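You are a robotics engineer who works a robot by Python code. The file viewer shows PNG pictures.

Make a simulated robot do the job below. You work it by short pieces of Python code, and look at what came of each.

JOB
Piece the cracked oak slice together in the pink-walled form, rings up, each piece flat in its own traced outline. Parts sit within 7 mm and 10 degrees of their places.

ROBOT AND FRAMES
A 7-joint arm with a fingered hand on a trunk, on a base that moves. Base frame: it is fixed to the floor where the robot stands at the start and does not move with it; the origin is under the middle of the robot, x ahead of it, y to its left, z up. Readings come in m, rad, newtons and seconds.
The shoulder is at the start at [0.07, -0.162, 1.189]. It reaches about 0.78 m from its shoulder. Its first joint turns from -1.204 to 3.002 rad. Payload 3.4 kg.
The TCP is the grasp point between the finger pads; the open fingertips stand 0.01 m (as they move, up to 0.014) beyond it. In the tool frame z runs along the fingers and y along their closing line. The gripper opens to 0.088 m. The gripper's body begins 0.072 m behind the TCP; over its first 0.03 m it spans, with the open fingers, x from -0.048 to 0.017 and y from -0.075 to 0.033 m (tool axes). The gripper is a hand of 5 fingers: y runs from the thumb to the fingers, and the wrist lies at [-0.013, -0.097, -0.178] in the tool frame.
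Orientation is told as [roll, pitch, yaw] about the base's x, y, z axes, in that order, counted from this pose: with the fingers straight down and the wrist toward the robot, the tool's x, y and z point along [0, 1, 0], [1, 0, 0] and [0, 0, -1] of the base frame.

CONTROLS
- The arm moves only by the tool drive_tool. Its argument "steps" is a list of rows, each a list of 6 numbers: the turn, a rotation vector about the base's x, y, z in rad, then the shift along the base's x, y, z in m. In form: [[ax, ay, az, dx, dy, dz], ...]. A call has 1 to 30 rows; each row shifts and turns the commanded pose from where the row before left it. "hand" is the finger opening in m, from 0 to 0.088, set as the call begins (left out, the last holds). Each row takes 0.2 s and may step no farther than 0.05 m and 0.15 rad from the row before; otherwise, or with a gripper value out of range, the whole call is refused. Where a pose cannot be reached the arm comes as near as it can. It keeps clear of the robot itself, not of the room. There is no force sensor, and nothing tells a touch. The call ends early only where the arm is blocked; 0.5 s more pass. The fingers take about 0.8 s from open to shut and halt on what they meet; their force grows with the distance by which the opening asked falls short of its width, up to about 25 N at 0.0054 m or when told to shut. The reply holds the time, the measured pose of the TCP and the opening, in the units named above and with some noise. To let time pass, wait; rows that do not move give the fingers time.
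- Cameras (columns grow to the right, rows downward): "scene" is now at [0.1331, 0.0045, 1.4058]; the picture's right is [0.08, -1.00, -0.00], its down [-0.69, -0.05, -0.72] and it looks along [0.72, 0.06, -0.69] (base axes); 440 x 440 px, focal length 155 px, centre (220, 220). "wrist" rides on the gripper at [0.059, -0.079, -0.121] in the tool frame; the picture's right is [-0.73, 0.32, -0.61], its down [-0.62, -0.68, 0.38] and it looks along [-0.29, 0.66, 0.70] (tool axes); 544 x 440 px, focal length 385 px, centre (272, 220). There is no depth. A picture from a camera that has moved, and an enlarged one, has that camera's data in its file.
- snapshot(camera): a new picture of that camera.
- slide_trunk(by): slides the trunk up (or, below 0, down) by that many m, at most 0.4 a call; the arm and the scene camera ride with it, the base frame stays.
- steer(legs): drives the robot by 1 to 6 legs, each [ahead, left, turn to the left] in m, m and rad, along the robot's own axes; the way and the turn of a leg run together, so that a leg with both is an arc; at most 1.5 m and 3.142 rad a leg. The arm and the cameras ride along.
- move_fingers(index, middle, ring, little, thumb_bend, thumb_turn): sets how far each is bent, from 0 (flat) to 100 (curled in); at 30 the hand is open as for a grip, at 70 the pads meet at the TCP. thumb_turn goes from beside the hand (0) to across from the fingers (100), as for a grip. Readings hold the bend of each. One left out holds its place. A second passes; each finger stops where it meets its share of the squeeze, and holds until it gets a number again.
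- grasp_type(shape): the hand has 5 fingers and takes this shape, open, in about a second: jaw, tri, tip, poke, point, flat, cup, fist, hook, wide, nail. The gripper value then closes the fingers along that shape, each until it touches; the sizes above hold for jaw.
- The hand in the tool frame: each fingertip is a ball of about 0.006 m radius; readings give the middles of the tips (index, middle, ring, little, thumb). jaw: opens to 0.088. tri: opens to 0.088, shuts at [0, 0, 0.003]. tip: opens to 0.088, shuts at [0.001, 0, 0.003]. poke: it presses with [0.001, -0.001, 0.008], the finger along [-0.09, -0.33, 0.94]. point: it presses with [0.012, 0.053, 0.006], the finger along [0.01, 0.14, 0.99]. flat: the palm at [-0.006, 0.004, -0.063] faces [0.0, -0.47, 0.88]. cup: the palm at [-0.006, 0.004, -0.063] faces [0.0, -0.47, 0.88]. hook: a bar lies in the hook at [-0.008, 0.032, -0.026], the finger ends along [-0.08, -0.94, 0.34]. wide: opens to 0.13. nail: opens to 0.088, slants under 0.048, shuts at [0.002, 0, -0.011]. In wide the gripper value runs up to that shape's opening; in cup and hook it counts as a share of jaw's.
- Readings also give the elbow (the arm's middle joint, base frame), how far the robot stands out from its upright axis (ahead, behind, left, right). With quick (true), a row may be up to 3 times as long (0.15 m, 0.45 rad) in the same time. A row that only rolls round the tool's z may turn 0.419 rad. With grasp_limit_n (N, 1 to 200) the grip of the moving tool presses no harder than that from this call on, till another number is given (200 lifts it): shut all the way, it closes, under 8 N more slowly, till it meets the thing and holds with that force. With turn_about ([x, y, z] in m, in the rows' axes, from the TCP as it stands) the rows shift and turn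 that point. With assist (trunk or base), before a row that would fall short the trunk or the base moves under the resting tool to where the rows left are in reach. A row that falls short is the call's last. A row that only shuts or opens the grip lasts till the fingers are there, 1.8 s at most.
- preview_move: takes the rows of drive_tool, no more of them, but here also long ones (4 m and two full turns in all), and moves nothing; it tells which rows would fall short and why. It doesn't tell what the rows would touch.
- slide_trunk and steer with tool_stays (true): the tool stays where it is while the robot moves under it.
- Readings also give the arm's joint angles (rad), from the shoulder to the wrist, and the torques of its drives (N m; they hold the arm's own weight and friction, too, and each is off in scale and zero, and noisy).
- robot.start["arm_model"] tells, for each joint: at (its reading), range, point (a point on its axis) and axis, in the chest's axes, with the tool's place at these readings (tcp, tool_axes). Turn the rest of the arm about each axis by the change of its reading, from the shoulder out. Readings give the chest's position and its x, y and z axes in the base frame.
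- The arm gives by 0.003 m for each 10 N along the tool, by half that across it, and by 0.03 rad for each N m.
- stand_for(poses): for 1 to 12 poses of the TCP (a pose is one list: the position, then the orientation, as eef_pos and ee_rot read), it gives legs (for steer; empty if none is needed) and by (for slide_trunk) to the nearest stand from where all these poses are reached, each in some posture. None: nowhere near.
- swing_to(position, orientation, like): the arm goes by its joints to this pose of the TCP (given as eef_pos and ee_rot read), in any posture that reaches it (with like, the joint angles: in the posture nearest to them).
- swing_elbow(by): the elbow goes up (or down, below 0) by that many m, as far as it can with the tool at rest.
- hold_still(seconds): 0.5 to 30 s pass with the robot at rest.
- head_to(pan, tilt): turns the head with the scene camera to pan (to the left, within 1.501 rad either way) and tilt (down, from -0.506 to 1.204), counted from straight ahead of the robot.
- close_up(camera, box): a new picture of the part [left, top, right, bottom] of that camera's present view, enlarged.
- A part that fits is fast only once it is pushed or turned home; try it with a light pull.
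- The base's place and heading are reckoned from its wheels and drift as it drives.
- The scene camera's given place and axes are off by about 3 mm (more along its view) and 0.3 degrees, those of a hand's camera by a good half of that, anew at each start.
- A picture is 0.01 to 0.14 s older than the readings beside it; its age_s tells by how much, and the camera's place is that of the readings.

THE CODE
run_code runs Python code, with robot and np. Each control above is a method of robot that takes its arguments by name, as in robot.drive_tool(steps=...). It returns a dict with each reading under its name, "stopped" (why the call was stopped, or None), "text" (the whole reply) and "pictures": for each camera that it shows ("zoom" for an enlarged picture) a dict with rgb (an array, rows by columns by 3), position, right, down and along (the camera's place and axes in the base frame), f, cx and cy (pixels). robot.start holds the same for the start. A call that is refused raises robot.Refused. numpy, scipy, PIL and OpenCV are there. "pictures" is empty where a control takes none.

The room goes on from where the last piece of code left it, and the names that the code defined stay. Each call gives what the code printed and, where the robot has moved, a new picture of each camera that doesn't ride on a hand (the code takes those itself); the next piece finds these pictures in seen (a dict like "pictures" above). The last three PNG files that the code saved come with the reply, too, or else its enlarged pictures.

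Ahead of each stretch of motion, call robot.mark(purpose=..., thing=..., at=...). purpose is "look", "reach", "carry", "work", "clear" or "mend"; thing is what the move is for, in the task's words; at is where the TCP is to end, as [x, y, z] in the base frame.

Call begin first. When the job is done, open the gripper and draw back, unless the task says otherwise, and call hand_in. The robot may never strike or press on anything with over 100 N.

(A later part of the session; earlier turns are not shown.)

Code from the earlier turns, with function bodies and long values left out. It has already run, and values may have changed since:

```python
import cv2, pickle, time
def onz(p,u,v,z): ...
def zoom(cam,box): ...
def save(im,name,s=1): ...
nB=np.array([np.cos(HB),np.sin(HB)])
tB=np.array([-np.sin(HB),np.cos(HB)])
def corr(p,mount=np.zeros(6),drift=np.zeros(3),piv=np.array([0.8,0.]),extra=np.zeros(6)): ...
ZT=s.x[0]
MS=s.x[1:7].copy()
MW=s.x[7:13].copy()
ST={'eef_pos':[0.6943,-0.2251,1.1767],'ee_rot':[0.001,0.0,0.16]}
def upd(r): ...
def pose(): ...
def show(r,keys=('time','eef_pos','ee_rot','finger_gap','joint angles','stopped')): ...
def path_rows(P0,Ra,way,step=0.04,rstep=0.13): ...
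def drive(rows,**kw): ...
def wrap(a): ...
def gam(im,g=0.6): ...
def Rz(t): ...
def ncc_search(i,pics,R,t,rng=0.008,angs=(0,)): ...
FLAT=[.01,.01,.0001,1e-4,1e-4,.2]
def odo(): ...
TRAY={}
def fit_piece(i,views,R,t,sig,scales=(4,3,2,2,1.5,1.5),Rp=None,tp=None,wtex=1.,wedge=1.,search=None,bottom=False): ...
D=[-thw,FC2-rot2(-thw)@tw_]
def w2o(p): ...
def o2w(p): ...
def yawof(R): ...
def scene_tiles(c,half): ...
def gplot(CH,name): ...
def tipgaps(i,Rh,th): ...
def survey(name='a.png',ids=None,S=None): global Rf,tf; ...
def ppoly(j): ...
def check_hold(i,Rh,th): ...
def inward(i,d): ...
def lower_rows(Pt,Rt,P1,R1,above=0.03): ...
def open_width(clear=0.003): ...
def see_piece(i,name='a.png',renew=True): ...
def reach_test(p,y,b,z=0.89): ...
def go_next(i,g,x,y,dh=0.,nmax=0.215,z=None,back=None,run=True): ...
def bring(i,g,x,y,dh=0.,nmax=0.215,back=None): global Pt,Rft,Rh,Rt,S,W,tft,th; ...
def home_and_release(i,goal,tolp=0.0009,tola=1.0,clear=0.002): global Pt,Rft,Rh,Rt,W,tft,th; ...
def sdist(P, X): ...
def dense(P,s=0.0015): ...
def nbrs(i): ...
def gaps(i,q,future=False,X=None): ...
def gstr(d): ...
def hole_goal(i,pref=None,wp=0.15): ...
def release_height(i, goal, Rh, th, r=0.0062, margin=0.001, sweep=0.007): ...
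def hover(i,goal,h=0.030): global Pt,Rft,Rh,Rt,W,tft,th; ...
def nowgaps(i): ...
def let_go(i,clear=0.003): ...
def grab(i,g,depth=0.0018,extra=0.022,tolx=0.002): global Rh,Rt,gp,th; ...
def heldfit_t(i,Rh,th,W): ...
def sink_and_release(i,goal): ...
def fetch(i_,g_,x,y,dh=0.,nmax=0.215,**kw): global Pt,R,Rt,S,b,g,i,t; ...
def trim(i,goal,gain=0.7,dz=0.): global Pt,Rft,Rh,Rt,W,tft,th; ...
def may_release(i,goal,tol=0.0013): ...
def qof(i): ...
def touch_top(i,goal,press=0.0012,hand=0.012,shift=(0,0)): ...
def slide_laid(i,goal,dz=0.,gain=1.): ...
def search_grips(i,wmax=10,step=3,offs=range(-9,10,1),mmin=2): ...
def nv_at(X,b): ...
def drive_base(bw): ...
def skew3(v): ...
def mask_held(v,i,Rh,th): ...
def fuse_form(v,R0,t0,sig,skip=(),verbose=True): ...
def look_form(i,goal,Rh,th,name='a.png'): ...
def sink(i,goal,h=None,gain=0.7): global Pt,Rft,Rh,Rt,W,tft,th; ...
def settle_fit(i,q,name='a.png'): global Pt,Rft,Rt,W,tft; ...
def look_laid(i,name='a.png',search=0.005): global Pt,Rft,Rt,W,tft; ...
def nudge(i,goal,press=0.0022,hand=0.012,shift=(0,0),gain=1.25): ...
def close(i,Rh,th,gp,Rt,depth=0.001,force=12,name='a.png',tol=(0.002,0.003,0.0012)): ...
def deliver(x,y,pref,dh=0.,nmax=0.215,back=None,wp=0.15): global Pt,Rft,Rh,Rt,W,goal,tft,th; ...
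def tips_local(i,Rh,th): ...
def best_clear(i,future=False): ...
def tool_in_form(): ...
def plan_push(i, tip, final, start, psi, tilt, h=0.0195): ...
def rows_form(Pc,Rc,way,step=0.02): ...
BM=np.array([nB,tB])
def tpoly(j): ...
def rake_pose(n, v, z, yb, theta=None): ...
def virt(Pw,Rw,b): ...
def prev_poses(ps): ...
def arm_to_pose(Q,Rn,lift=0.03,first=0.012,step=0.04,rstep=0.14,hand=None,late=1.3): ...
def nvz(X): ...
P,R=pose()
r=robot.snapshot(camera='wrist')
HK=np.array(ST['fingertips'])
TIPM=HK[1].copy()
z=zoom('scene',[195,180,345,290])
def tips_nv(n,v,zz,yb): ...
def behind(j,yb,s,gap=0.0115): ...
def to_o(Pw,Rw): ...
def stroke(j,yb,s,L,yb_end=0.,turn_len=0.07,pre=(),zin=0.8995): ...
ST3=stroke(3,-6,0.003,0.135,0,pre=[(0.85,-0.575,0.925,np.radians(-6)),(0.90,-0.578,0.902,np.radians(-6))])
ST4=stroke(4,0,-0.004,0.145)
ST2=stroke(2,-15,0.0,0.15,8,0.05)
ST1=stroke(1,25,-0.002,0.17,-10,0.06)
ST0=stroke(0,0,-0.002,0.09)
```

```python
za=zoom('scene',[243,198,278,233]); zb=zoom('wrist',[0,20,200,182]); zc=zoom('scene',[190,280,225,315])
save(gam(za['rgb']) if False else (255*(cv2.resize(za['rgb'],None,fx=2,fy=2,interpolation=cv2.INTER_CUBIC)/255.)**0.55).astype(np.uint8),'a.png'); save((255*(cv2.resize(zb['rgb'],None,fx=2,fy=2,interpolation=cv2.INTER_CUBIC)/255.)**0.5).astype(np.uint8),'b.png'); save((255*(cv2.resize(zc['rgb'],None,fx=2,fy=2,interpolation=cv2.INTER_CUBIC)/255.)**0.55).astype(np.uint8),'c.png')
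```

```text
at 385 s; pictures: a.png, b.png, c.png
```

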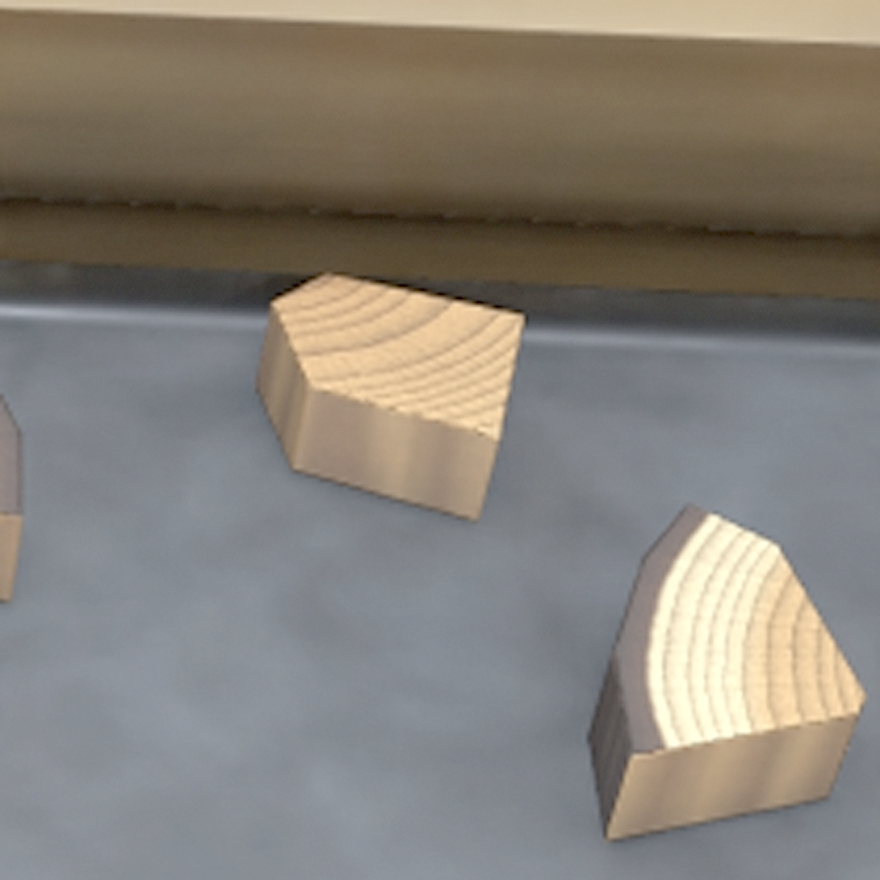

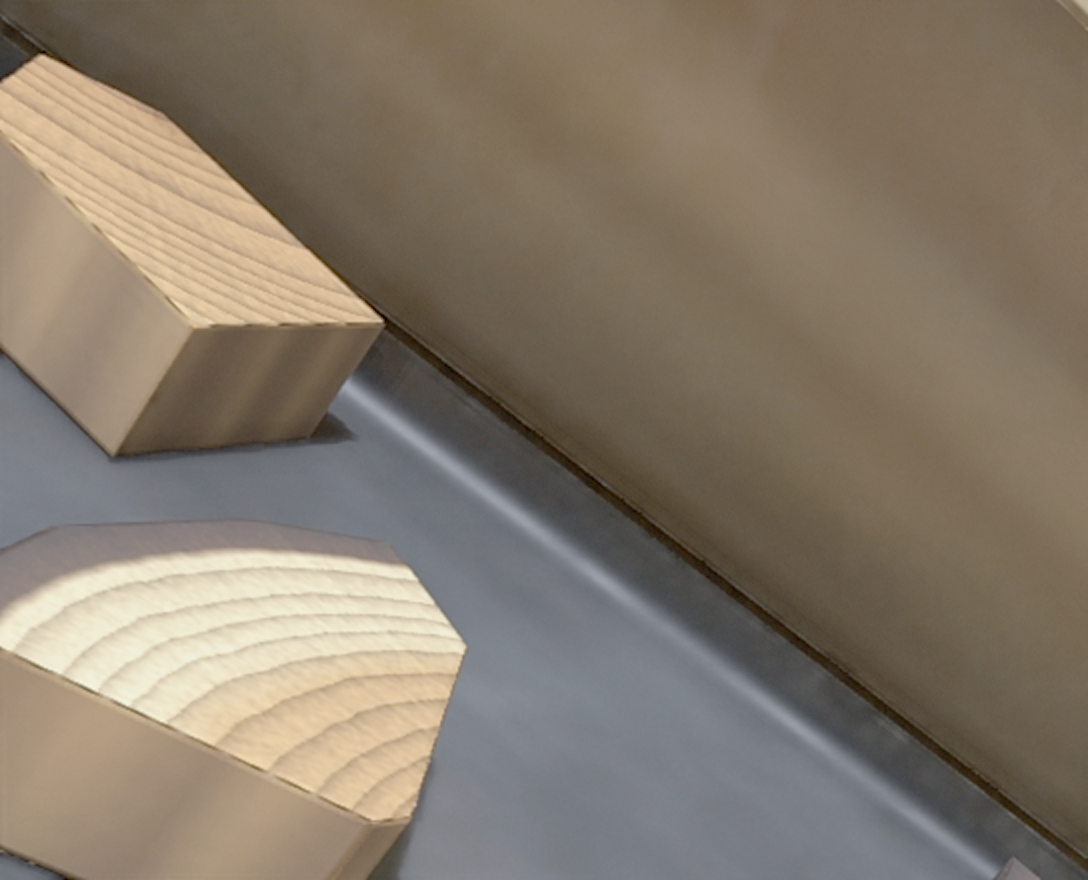

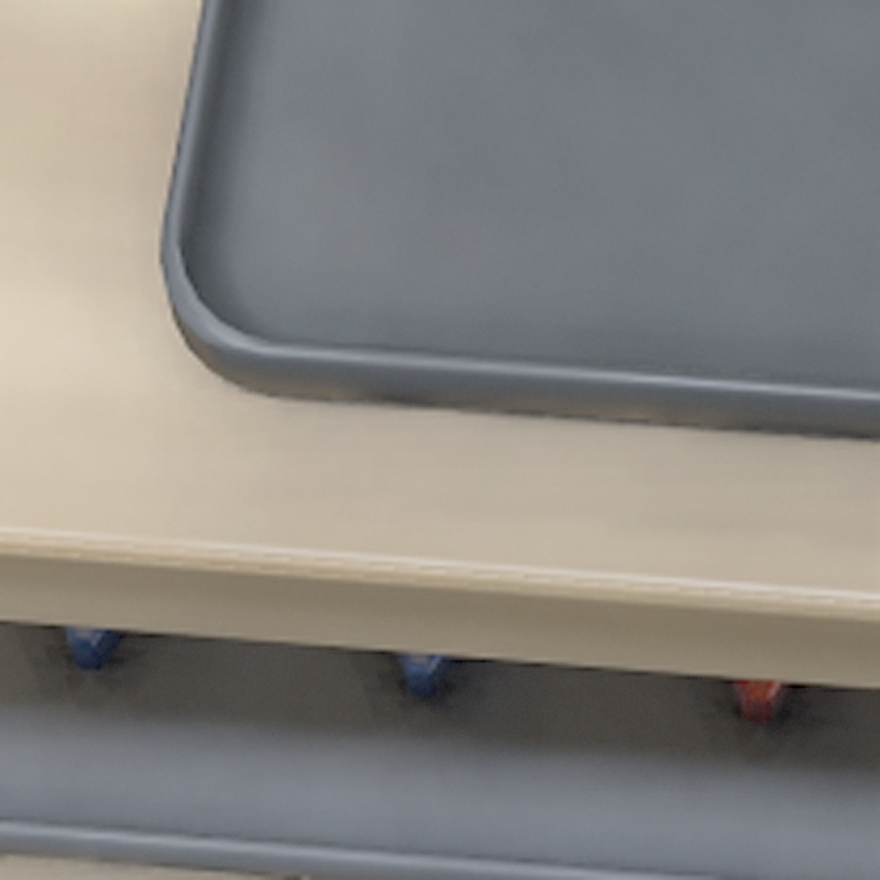

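```python
ca,cb=corr(za,MS),corr(zb,MW)
for nm,(ua,va),(ub,vb) in(('top',(600,287),(600,497)),('foot',(600,335),(560,552))):
    print(nm,[(zz,nvz(onz(ca,ua/2,va/2,zz))[0],nvz(onz(cb,ub/2,vb/2,zz))[0]) for zz in(0.8645,0.868,0.872,0.876,0.88)])
print('corner of 2',nvz(onz(ca,524/2,314/2,ZT)),nvz(onz(cb,384/2,323/2,ZT)))
print('shelf low edge',nvz(onz(ca,440/2,26/2,0.993)))
save(za['rgb'],'a.png')
```

```text
top [(0.8645, np.float64(1.0233), np.float64(1.0316)), (0.868, np.float64(1.0189), np.float64(1.0236)), (0.872, np.float64(1.0139), np.float64(1.0144)), (0.876, np.float64(1.009), np.float64(1.0052)), (0.88, np.float64(1.004), np.float64(0.996))]
foot [(0.8645, np.float64(1.007), np.float64(1.0036)), (0.868, np.float64(1.0027), np.float64(0.9961)), (0.872, np.float64(0.9979), np.float64(0.9876)), (0.876, np.float64(0.993), np.float64(0.9791)), (0.88, np.float64(0.9881), np.float64(0.9706))]
corner of 2 [ 0.9845 -0.449   0.8877] [ 0.9805 -0.4486  0.8877]
shelf low edge [ 0.9351 -0.4073  0.993 ]
at 385 s; pictures: a.png
```

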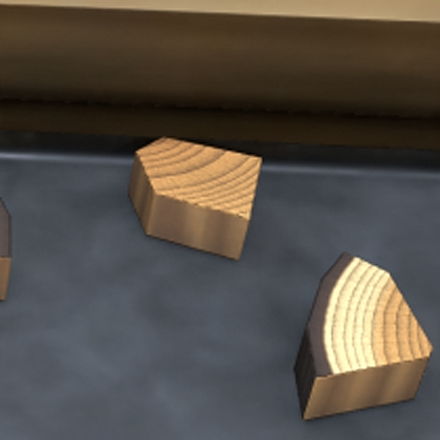

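```python
def rows_through(ps,step=0.03):
    P,R=pose(); return path_rows(P,R,ps,step=step,rstep=0.13)
def refit_tray(j,guess,name='a.png',rng=0.025,angs=range(-40,41,8)):
    # guess: (n,v,turn since last seen)
    R0,t0=TRAY[j]; Rg=Rz(D[0]+guess[2])@R0; tg=np.r_[w2o(guess[0]*nB+guess[1]*tB),ZT]; S=scene_tiles(tg[:2],0.075)
    sc,Rn,tn=ncc_search(j,S,Rg,tg,rng,np.radians(list(angs))); Rn,tn,inf=fit_piece(j,[S],Rn,tn,FLAT,scales=(4,3,2))
    ok=bool(inf['ncc']) and inf['ncc'][0]>0.75
    print(j,'score',round(sc,2),inf['ncc'],inf['vis'],'at',nvz(tn),'turned',round(np.degrees(wrap(yawof(Rn)-D[0]-yawof(R0))),1),'' if ok else 'NOT SEEN')
    if ok: TRAY[j]=(Rz(yawof(Rn)-D[0]),np.r_[o2w(tn[:2]),ZT])
    return ok
r=upd(robot.slide_trunk(by=-0.06)); show(r); print(nvz(pose()[0]+pose()[1]@TIPM),nvz(r['elbow']))
ST3=stroke(3,-6,0.003,0.135,0,pre=[(0.90,-0.582,0.902,np.radians(-6))])
k=4; rows=rows_through(ST3[:k]); pv=robot.preview_move(steps=rows); assert 'every row is in reach' in pv['text'],pv['text']
robot.mark(purpose='reach',thing='oak piece 3',at=[*map(float,ST3[k-1][0])])
show(drive(rows)); P,R=pose(); print([nvz(P+R@X_) for X_ in HK[:3]])
r=robot.snapshot(camera='wrist'); save(cv2.resize(r['pictures']['wrist']['rgb'],None,fx=2,fy=2),'b.png'); save(zoom('scene',[255,170,345,260])['rgb'],'a.png')
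```

```text
{'time': 386.6, 'eef_pos': [0.9405, -0.3271, 0.8963], 'ee_rot': [0.0, -0.458, 0.233], 'finger_gap': 0.04, 'joint angles': [1.143, 1.262, -1.477, 1.944, 0.182, -0.787, 1.443], 'stopped': None}
[ 0.8018 -0.5941  0.9163] [ 0.3998 -0.7183  1.0818]
3 behind at [ 0.986 -0.588] [13.8 19.7 11.4] ends [ 0.842 -0.583]
{'time': 388.8, 'eef_pos': [1.1132, -0.26, 0.8572], 'ee_rot': [0.0, -0.452, 0.23], 'finger_gap': 0.04, 'joint angles': [1.292, 0.632, -1.599, 0.82, 0.585, -0.33, 1.065], 'stopped': None}
[array([ 0.9828, -0.5726,  0.8807]), array([ 0.987 , -0.5882,  0.877 ]), array([ 0.9766, -0.6026,  0.8798])]
at 389 s; pictures: scene, b.png, a.png
```

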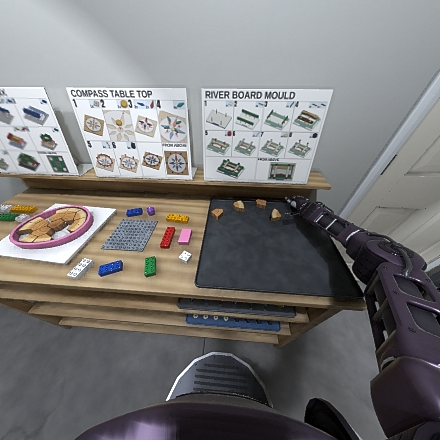

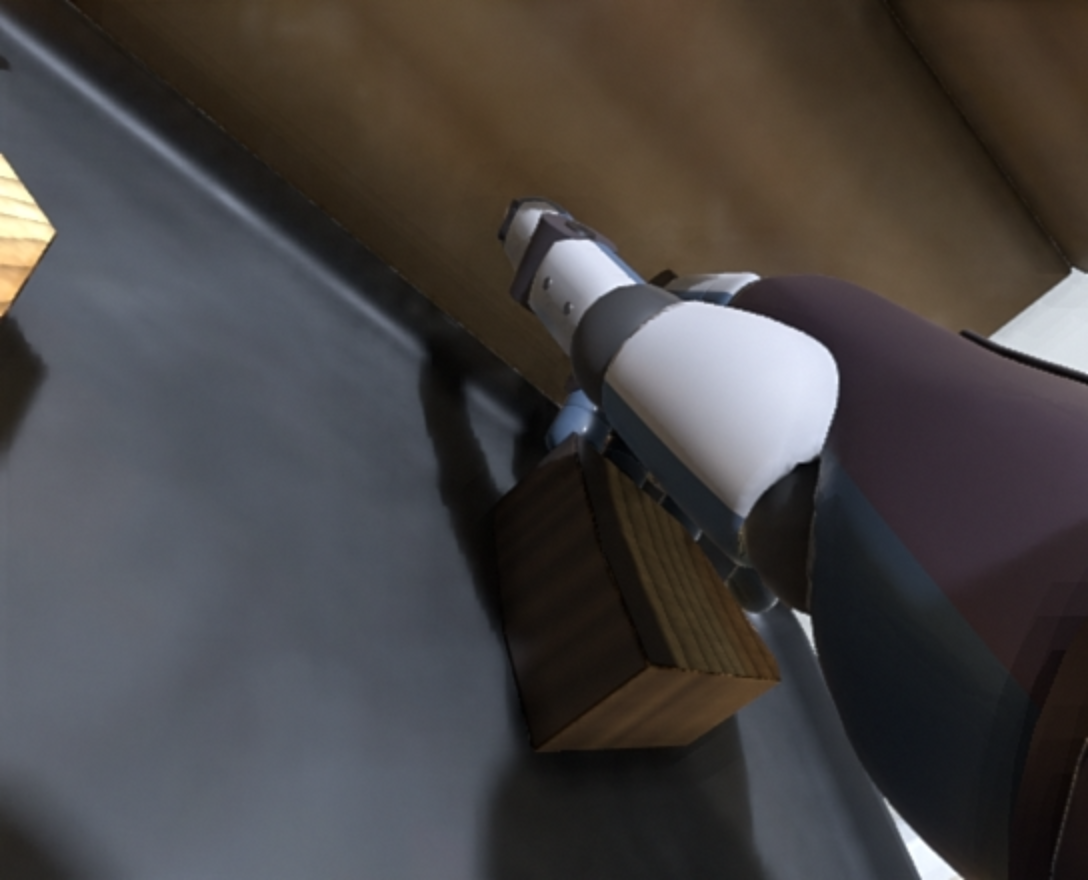

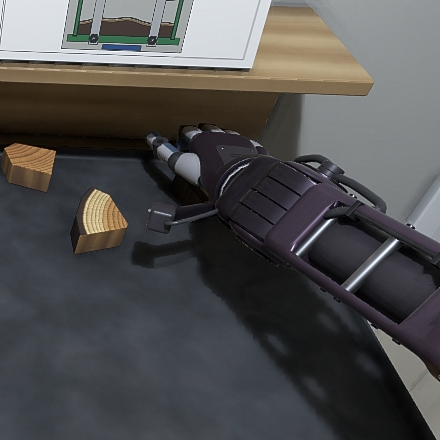

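```python
def run_ps(ps,step=0.03,start=None):
    P,R=pose() if start is None else start; rows=path_rows(P,R,ps,step=step,rstep=0.13); pv=robot.preview_move(steps=rows); assert 'every row is in reach' in pv['text'],pv['text']
    r=drive(rows); show(r); P,R=pose(); print([nvz(P+R@X_) for X_ in HK[:3]]); return r
def two_pics(box=[200,170,320,290]):
    r=robot.snapshot(camera='wrist'); save((255*(cv2.resize(r['pictures']['wrist']['rgb'],None,fx=1.5,fy=1.5)/255.)**0.7).astype(np.uint8),'b.png'); save(cv2.resize(zoom('scene',box)['rgb'],None,fx=1.6,fy=1.6),'a.png')
robot.mark(purpose='work',thing='oak piece 3',at=[*map(float,ST3[-3][0])])
run_ps(ST3[4:])
two_pics()
```

```text
{'time': 391.0, 'eef_pos': [0.9835, -0.3026, 0.8834], 'ee_rot': [-0.003, -0.456, 0.338], 'finger_gap': 0.04, 'joint angles': [1.136, 1.136, -1.429, 1.705, 0.298, -0.595, 1.255], 'stopped': None}
[array([ 0.8456, -0.5673,  0.9069]), array([ 0.8515, -0.5824,  0.9034]), array([ 0.8427, -0.5978,  0.9061])]
at 391 s; pictures: scene, b.png, a.png
```

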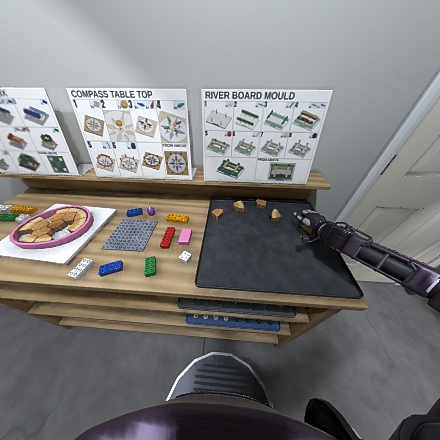

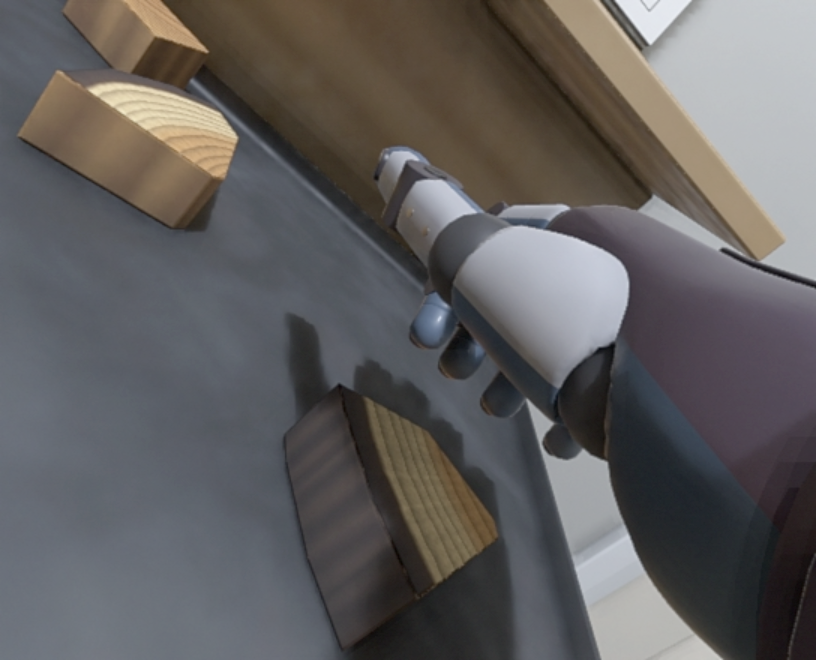

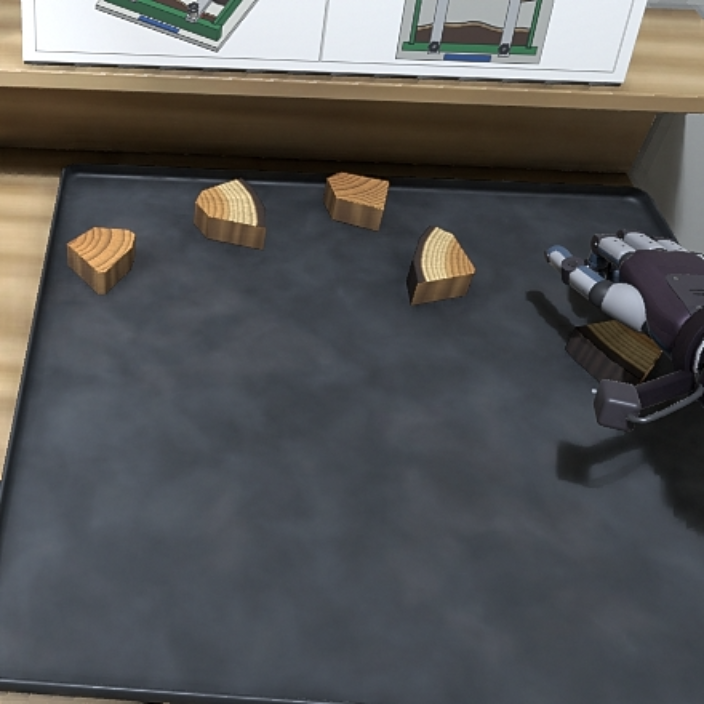

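```python
ST4=stroke(4,0,-0.004,0.145)
robot.mark(purpose='reach',thing='oak piece 4',at=[*map(float,ST4[2][0])]); run_ps(ST4[:3])
r=robot.snapshot(camera='wrist'); save((255*(cv2.resize(r['pictures']['wrist']['rgb'],None,fx=1.5,fy=1.5)/255.)**0.7).astype(np.uint8),'c.png')
assert abs(nvz(pose()[0]+pose()[1]@TIPM)[2]-0.879)<0.0035
robot.mark(purpose='work',thing='oak piece 4',at=[*map(float,ST4[-3][0])]); run_ps(ST4[3:]); two_pics()
```

```text
4 behind at [ 0.939 -0.478] [11.6 11.4 12.7] ends [ 0.795 -0.478]
{'time': 393.0, 'eef_pos': [1.0315, -0.1725, 0.8581], 'ee_rot': [-0.003, -0.456, 0.338], 'finger_gap': 0.04, 'joint angles': [1.176, 0.696, -1.438, 1.328, 0.265, -0.661, 1.251], 'stopped': None}
[array([ 0.9341, -0.4605,  0.8816]), array([ 0.9399, -0.4756,  0.8781]), array([ 0.9311, -0.491 ,  0.8808])]
{'time': 395.2, 'eef_pos': [0.9082, -0.2197, 0.8811], 'ee_rot': [0.005, -0.451, 0.345], 'finger_gap': 0.04, 'joint angles': [1.063, 1.037, -1.401, 2.019, 0.133, -0.977, 1.41], 'stopped': None}
[array([ 0.8022, -0.4641,  0.9046]), array([ 0.8082, -0.4791,  0.9009]), array([ 0.7995, -0.4946,  0.9036])]
at 395 s; pictures: scene, c.png, b.png, a.png
```

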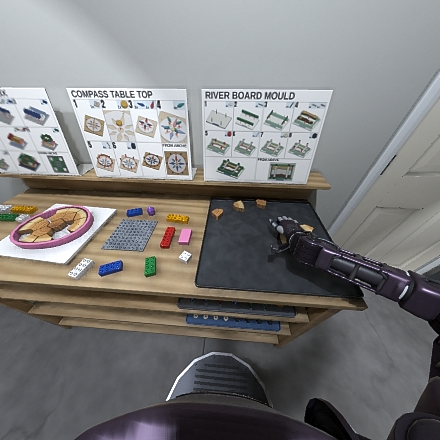

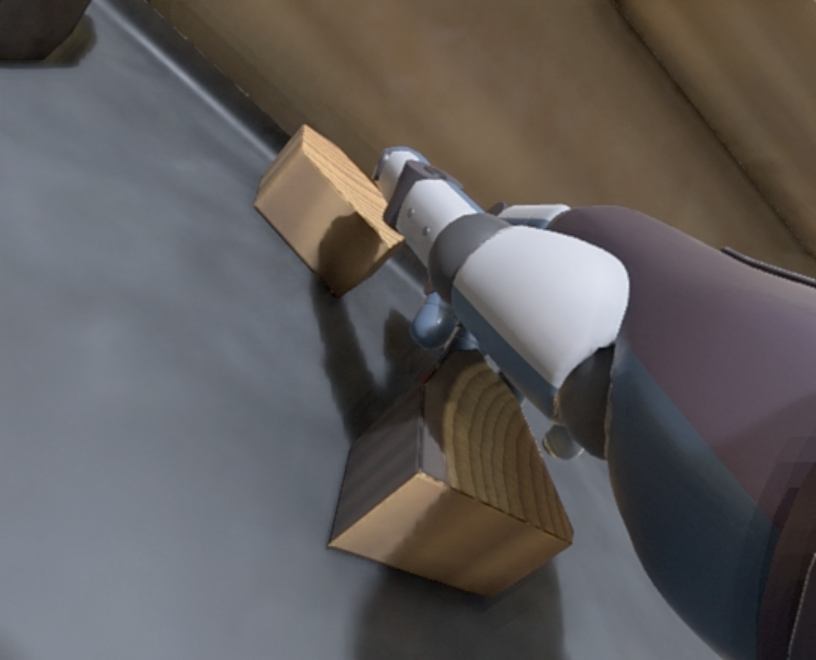

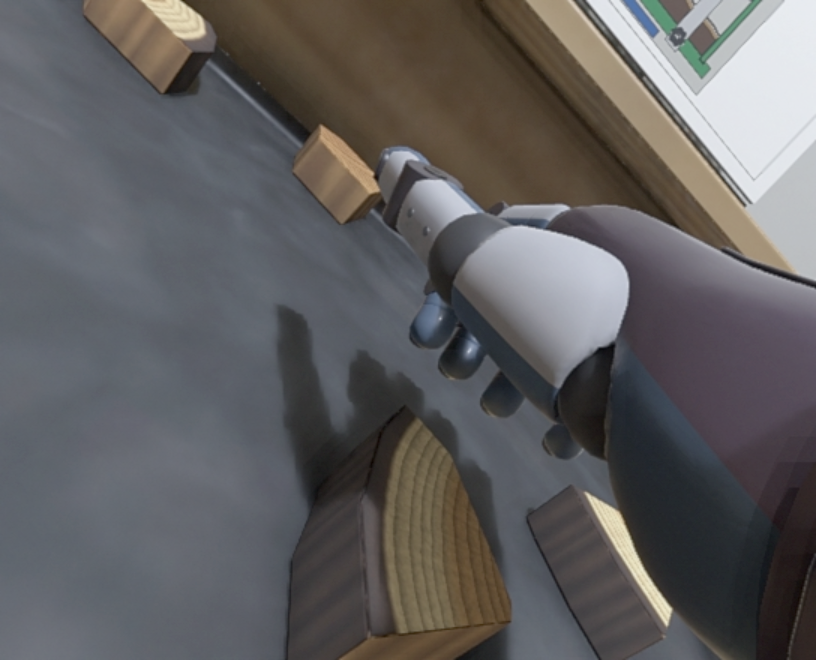

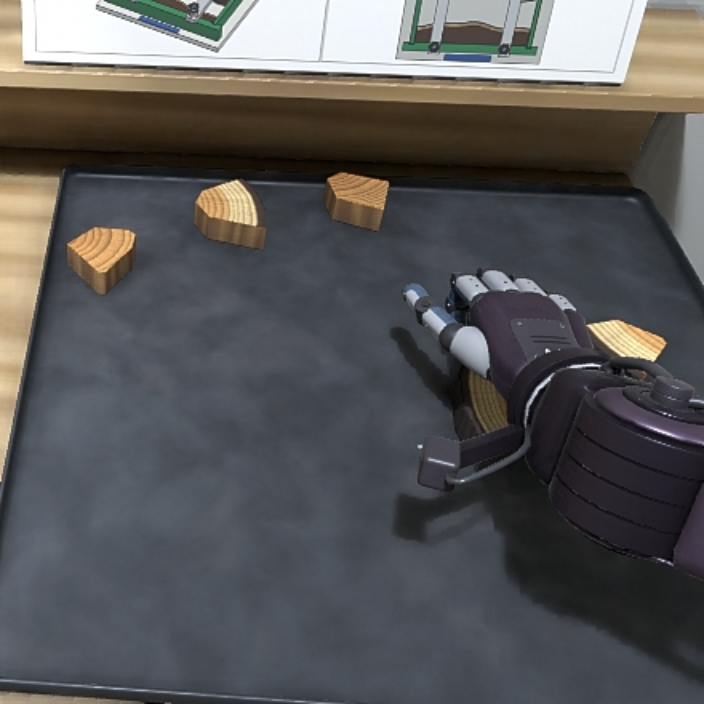

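```python
THETA=np.radians(30); yb=np.radians(-15); p,dd=behind(2,yb,0.001,0.0098); print(p,dd)
way=[(0.90,-0.45,0.901,np.radians(-8)),(*p,0.900,yb),(*p,0.891,yb),(*p,0.8848,yb)]
ps=[to_o(*rake_pose(*w)) for w in way]
robot.mark(purpose='reach',thing='oak piece 2',at=[*map(float,ps[-1][0])]); run_ps(ps,step=0.035); two_pics()
```

```text
[ 1.008  -0.4318] [12.2 18.4  9.5]
{'time': 397.5, 'eef_pos': [1.0807, -0.1022, 0.8629], 'ee_rot': [-0.005, -0.524, 0.076], 'finger_gap': 0.04, 'joint angles': [1.199, 0.257, -1.347, 0.775, 0.061, -0.773, 1.393], 'stopped': None}
[array([ 1.0033, -0.4159,  0.8878]), array([ 1.0052, -0.4321,  0.8847]), array([ 0.9925, -0.4446,  0.8869])]
at 398 s; pictures: scene, b.png, a.png
```

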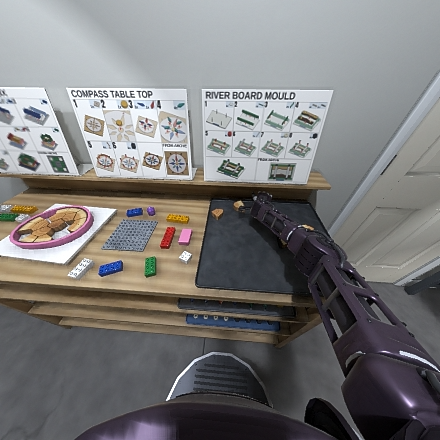

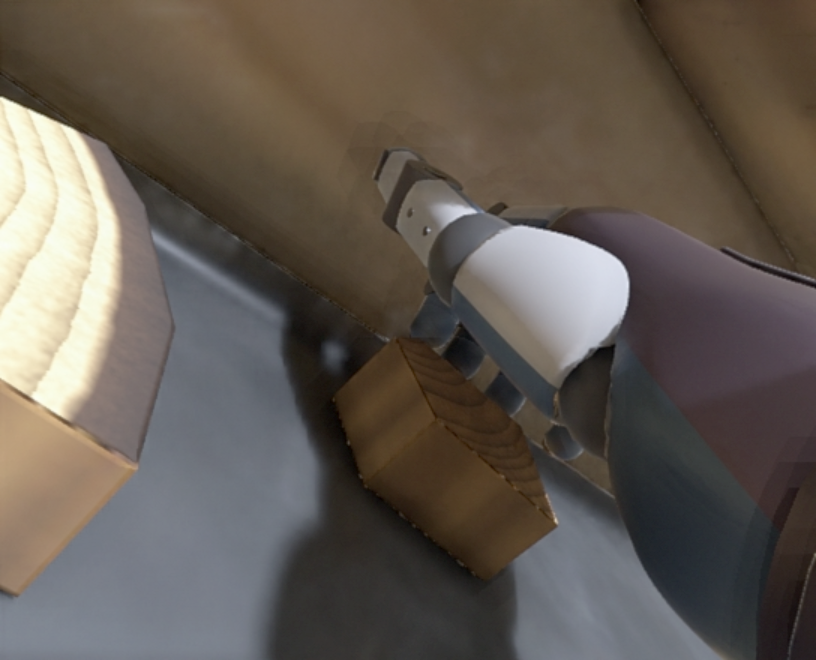

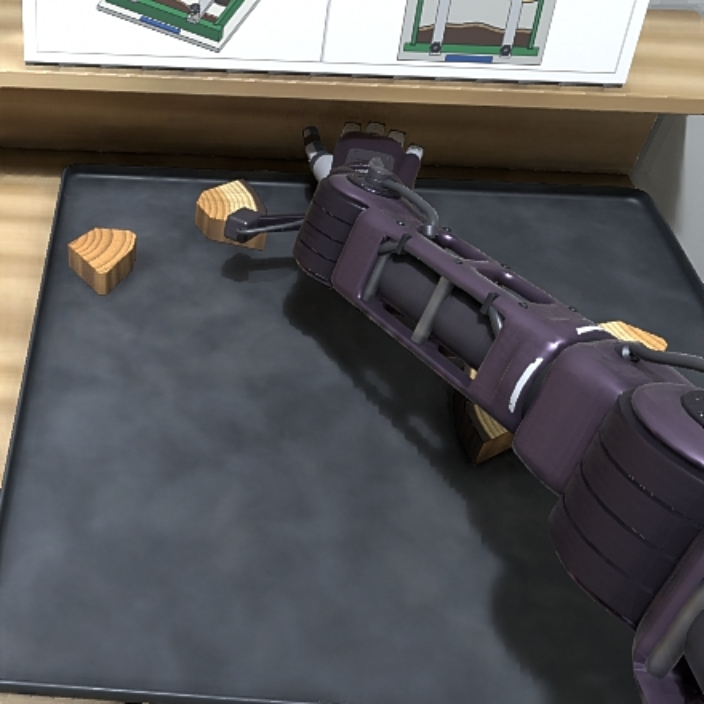

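```python
P,R=pose(); q=nvz(P+R@TIPM)[:2].astype(float); u=np.array([np.cos(yb),np.sin(yb)])
way=[(*(q-0.002*u),0.8825,yb),(*(q-0.010*u),0.8805,yb),(*(q-0.022*u),0.8795,yb)]; q=q-0.022*u
for k,a in enumerate((-10,-5,0,0,0)):
    a=np.radians(a); q=q-0.024*np.array([np.cos(a),np.sin(a)]); way.append((*q,0.8795,a))
q=q-[0.012,0]; way+=[(*q,0.8795,0.),(q[0]+0.005,q[1],0.888,0.),(q[0]+0.012,q[1],0.903,0.)]
ps=[to_o(*rake_pose(*w)) for w in way]; print(np.round(q,3))
robot.mark(purpose='work',thing='oak piece 2',at=[*map(float,ps[-3][0])]); run_ps(ps); two_pics()
```

```text
[ 0.852 -0.42 ]
{'time': 400.1, 'eef_pos': [0.9422, -0.1444, 0.881], 'ee_rot': [0.005, -0.524, 0.332], 'finger_gap': 0.04, 'joint angles': [1.093, 0.775, -1.403, 1.799, 0.049, -1.021, 1.429], 'stopped': None}
[array([ 0.8575, -0.4046,  0.906 ]), array([ 0.8636, -0.4197,  0.9027]), array([ 0.8546, -0.4351,  0.9048])]
at 400 s; pictures: scene, b.png, a.png
```

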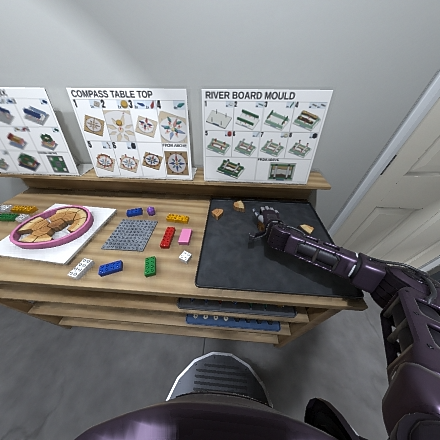

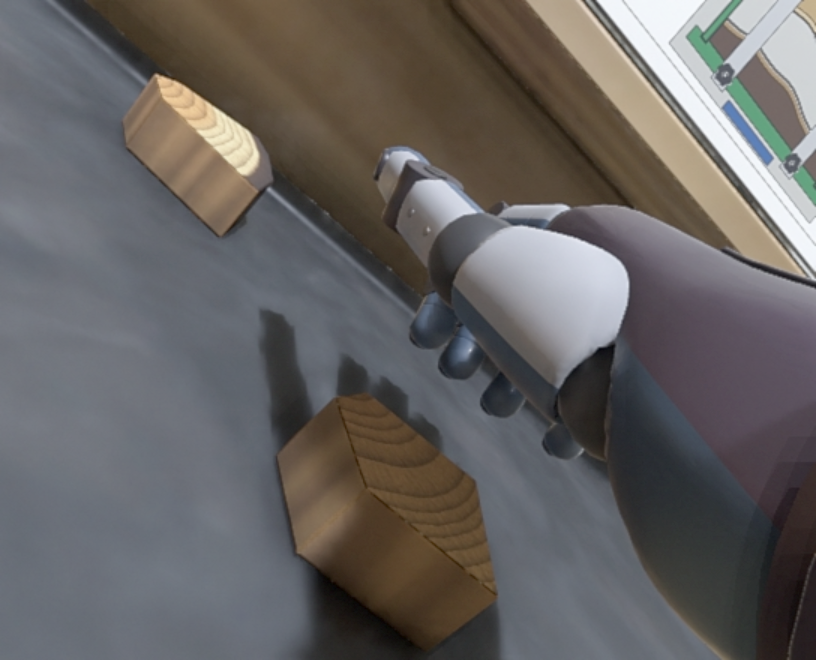

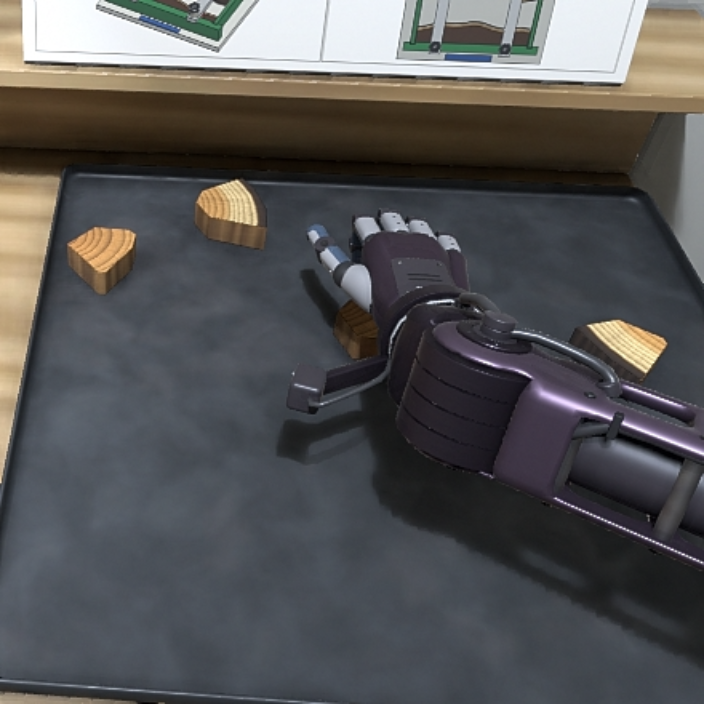

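```python
THETA=np.radians(26); refit_tray(3,(0.81,-0.585,np.radians(10)))
ST1=stroke(1,27,-0.003,0.19,-8,0.07)
robot.mark(purpose='reach',thing='oak piece 1',at=[*map(float,ST1[2][0])]); run_ps(ST1[:3],step=0.035)
r=robot.snapshot(camera='wrist'); save((255*(cv2.resize(r['pictures']['wrist']['rgb'],None,fx=1.5,fy=1.5)/255.)**0.7).astype(np.uint8),'c.png')
assert abs(nvz(pose()[0]+pose()[1]@TIPM)[2]-0.879)<0.0035
robot.mark(purpose='work',thing='oak piece 1',at=[*map(float,ST1[-3][0])]); run_ps(ST1[3:],step=0.035); two_pics()
```

```text
3 score 0.62 [0.87] [0.9] at [ 0.8034 -0.585   0.8877] turned 25.4 
1 behind at [ 0.989 -0.3  ] [16.4 21.  11. ] ends [ 0.801 -0.302]
{'time': 403.1, 'eef_pos': [1.0238, -0.0033, 0.862], 'ee_rot': [0.001, -0.448, 0.811], 'finger_gap': 0.04, 'joint angles': [1.531, 0.173, -2.325, 0.738, 1.276, 0.063, 0.855], 'stopped': None}
[array([ 0.9776, -0.2892,  0.8854]), array([ 0.9897, -0.2999,  0.8817]), array([ 0.9889, -0.3177,  0.8845])]
STOPPED stopped in row 12: the arm was blocked; the commanded pose is now the measured one
{'time': 406.0, 'eef_pos': [0.8712, -0.0411, 0.8613], 'ee_rot': [0.011, -0.459, 0.203], 'finger_gap': 0.04, 'joint angles': [0.691, 0.264, -0.935, 1.758, -0.248, -1.401, 1.077], 'stopped': 'stopped in row 12: the arm was blocked; the commanded pose is now the measured one'}
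[array([ 0.827 , -0.2865,  0.885 ]), array([ 0.8309, -0.3022,  0.8813]), array([ 0.8202, -0.3163,  0.8838])]
at 406 s; pictures: scene, c.png, b.png, a.png
```

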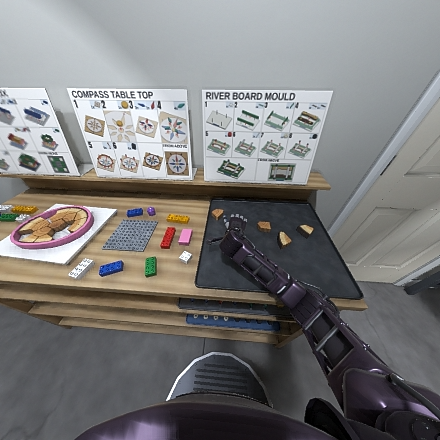

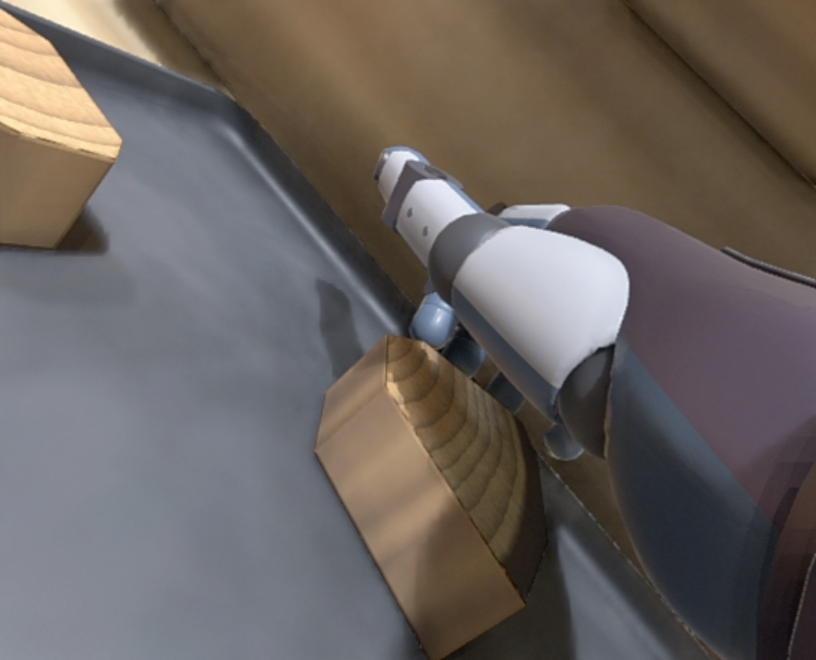

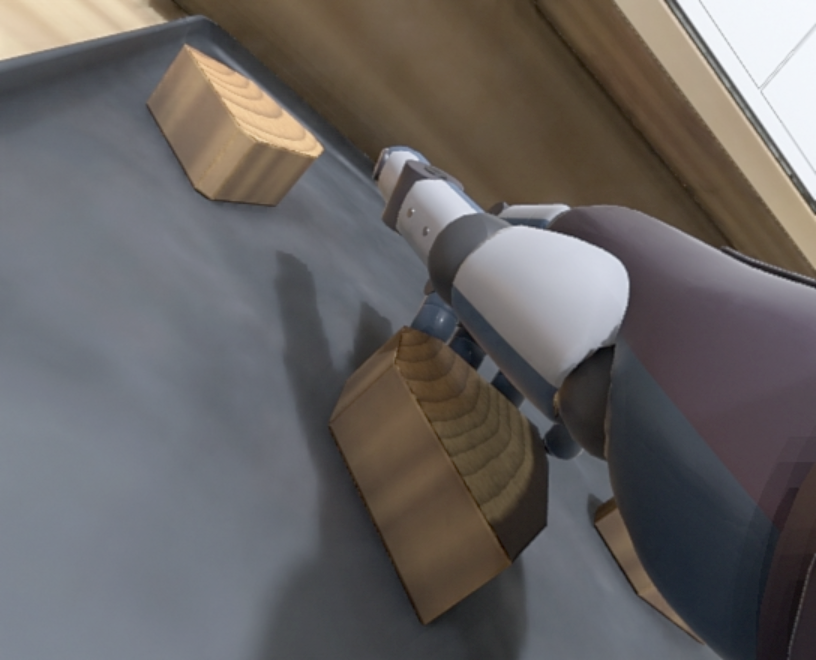

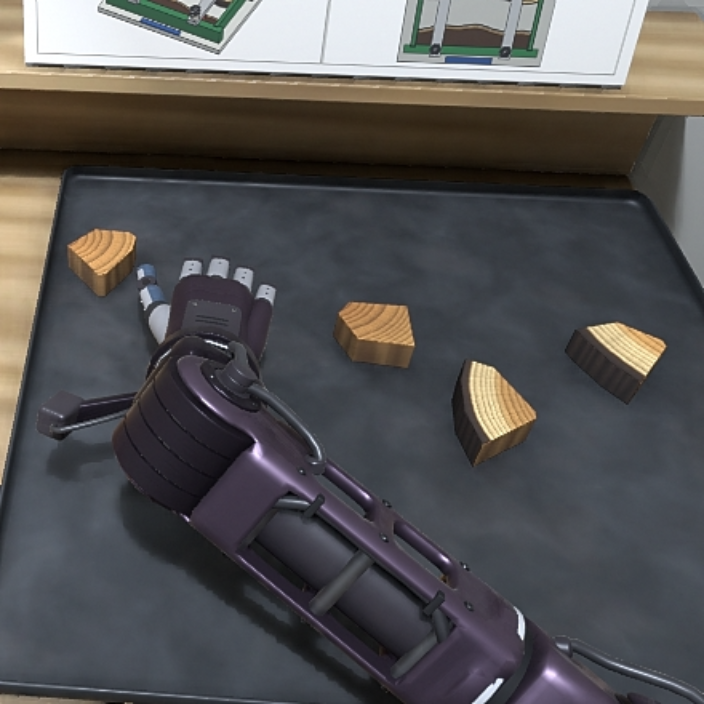

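```python
print(ST['text']); print('elbow',nvz(ST['elbow']),'chest',ST['chest position']); P,R=pose(); print('wrist',nvz(P+R@np.array([-0.013,-0.097,-0.178])))
save(cv2.resize(zoom('scene',[230,230,440,440])['rgb'],None,fx=2,fy=2),'a.png')
```

```text
Traceback (most recent call last):
  File "code176", line 1, in <module>
    print(ST['text']); print('elbow',nvz(ST['elbow']),'chest',ST['chest position']); P,R=pose(); print('wrist',nvz(P+R@np.array([-0.013,-0.097,-0.178])))
          ~~^^^^^^^^
KeyError: 'text'
at 406 s; pictures: none, as the robot has not moved
```

```python
print({k:ST[k] for k in ('joint angles','joint torques','elbow','chest position','stands out','robot x, y, heading')}); print('elbow',nvz(ST['elbow']),'base',nvz(np.r_[odo()[:2],0])); P,R=pose(); print('wrist',nvz(P+R@np.array([-0.013,-0.097,-0.178])))
save(cv2.resize(zoom('scene',[230,230,440,440])['rgb'],None,fx=2,fy=2),'a.png')
```

```text
{'joint angles': [0.691, 0.264, -0.935, 1.758, -0.248, -1.401, 1.077], 'joint torques': [11.87, -0.78, 4.2, 3.71, -0.59, 0.36, 0.1], 'elbow': [0.6465, -0.3336, 0.9059], 'chest position': [0.3129, -0.2151, 1.1296], 'stands out': [0.628, 0.261, 0.261, 0.287], 'robot x, y, heading': [0.3124, -0.2149, 0.337]}
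elbow [ 0.4958 -0.4916  0.9059] base [ 0.22   -0.2688  0.    ]
wrist [ 0.6385 -0.2827  0.9778]
at 406 s; pictures: a.png
```

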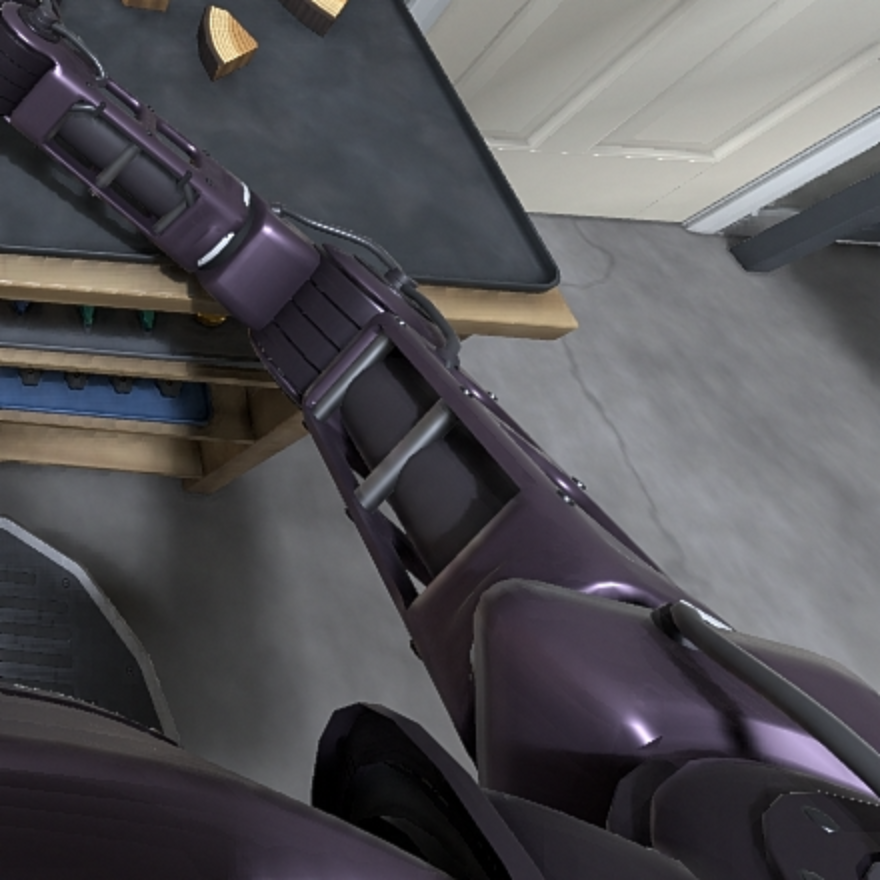

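```python
robot.mark(purpose='mend',thing='oak piece 1',at=[*map(float,pose()[0]+[0,0,0.025])])
r=upd(robot.swing_elbow(by=0.2)); show(r); print('elbow',nvz(r['elbow']))
r=upd(robot.slide_trunk(by=0.024)); show(r); print('elbow',nvz(r['elbow']),ST['chest position']); P,R=pose(); print([nvz(P+R@X_) for X_ in HK[:3]])
two_pics(); z=zoom('scene',[185,170,375,320]); c_=corr(z,MS); save(cv2.resize(z['rgb'],None,fx=2,fy=2),'c.png')
```

```text
{'time': 406.6, 'eef_pos': [0.8717, -0.0414, 0.8609], 'ee_rot': [0.011, -0.459, 0.203], 'finger_gap': 0.04, 'joint angles': [0.71, 0.278, -0.965, 1.754, -0.236, -1.405, 1.107], 'stopped': None}
elbow [ 0.4961 -0.4923  0.9121]
{'time': 407.4, 'eef_pos': [0.8713, -0.0387, 0.8864], 'ee_rot': [0.011, -0.459, 0.203], 'finger_gap': 0.04, 'joint angles': [0.716, 0.279, -0.974, 1.754, -0.232, -1.407, 1.112], 'stopped': None}
elbow [ 0.4988 -0.4921  0.936 ] [0.3122, -0.2147, 1.1547]
[array([ 0.8279, -0.2843,  0.9101]), array([ 0.8318, -0.3   ,  0.9064]), array([ 0.8211, -0.3141,  0.9089])]
at 407 s; pictures: scene, b.png, a.png, c.png
```

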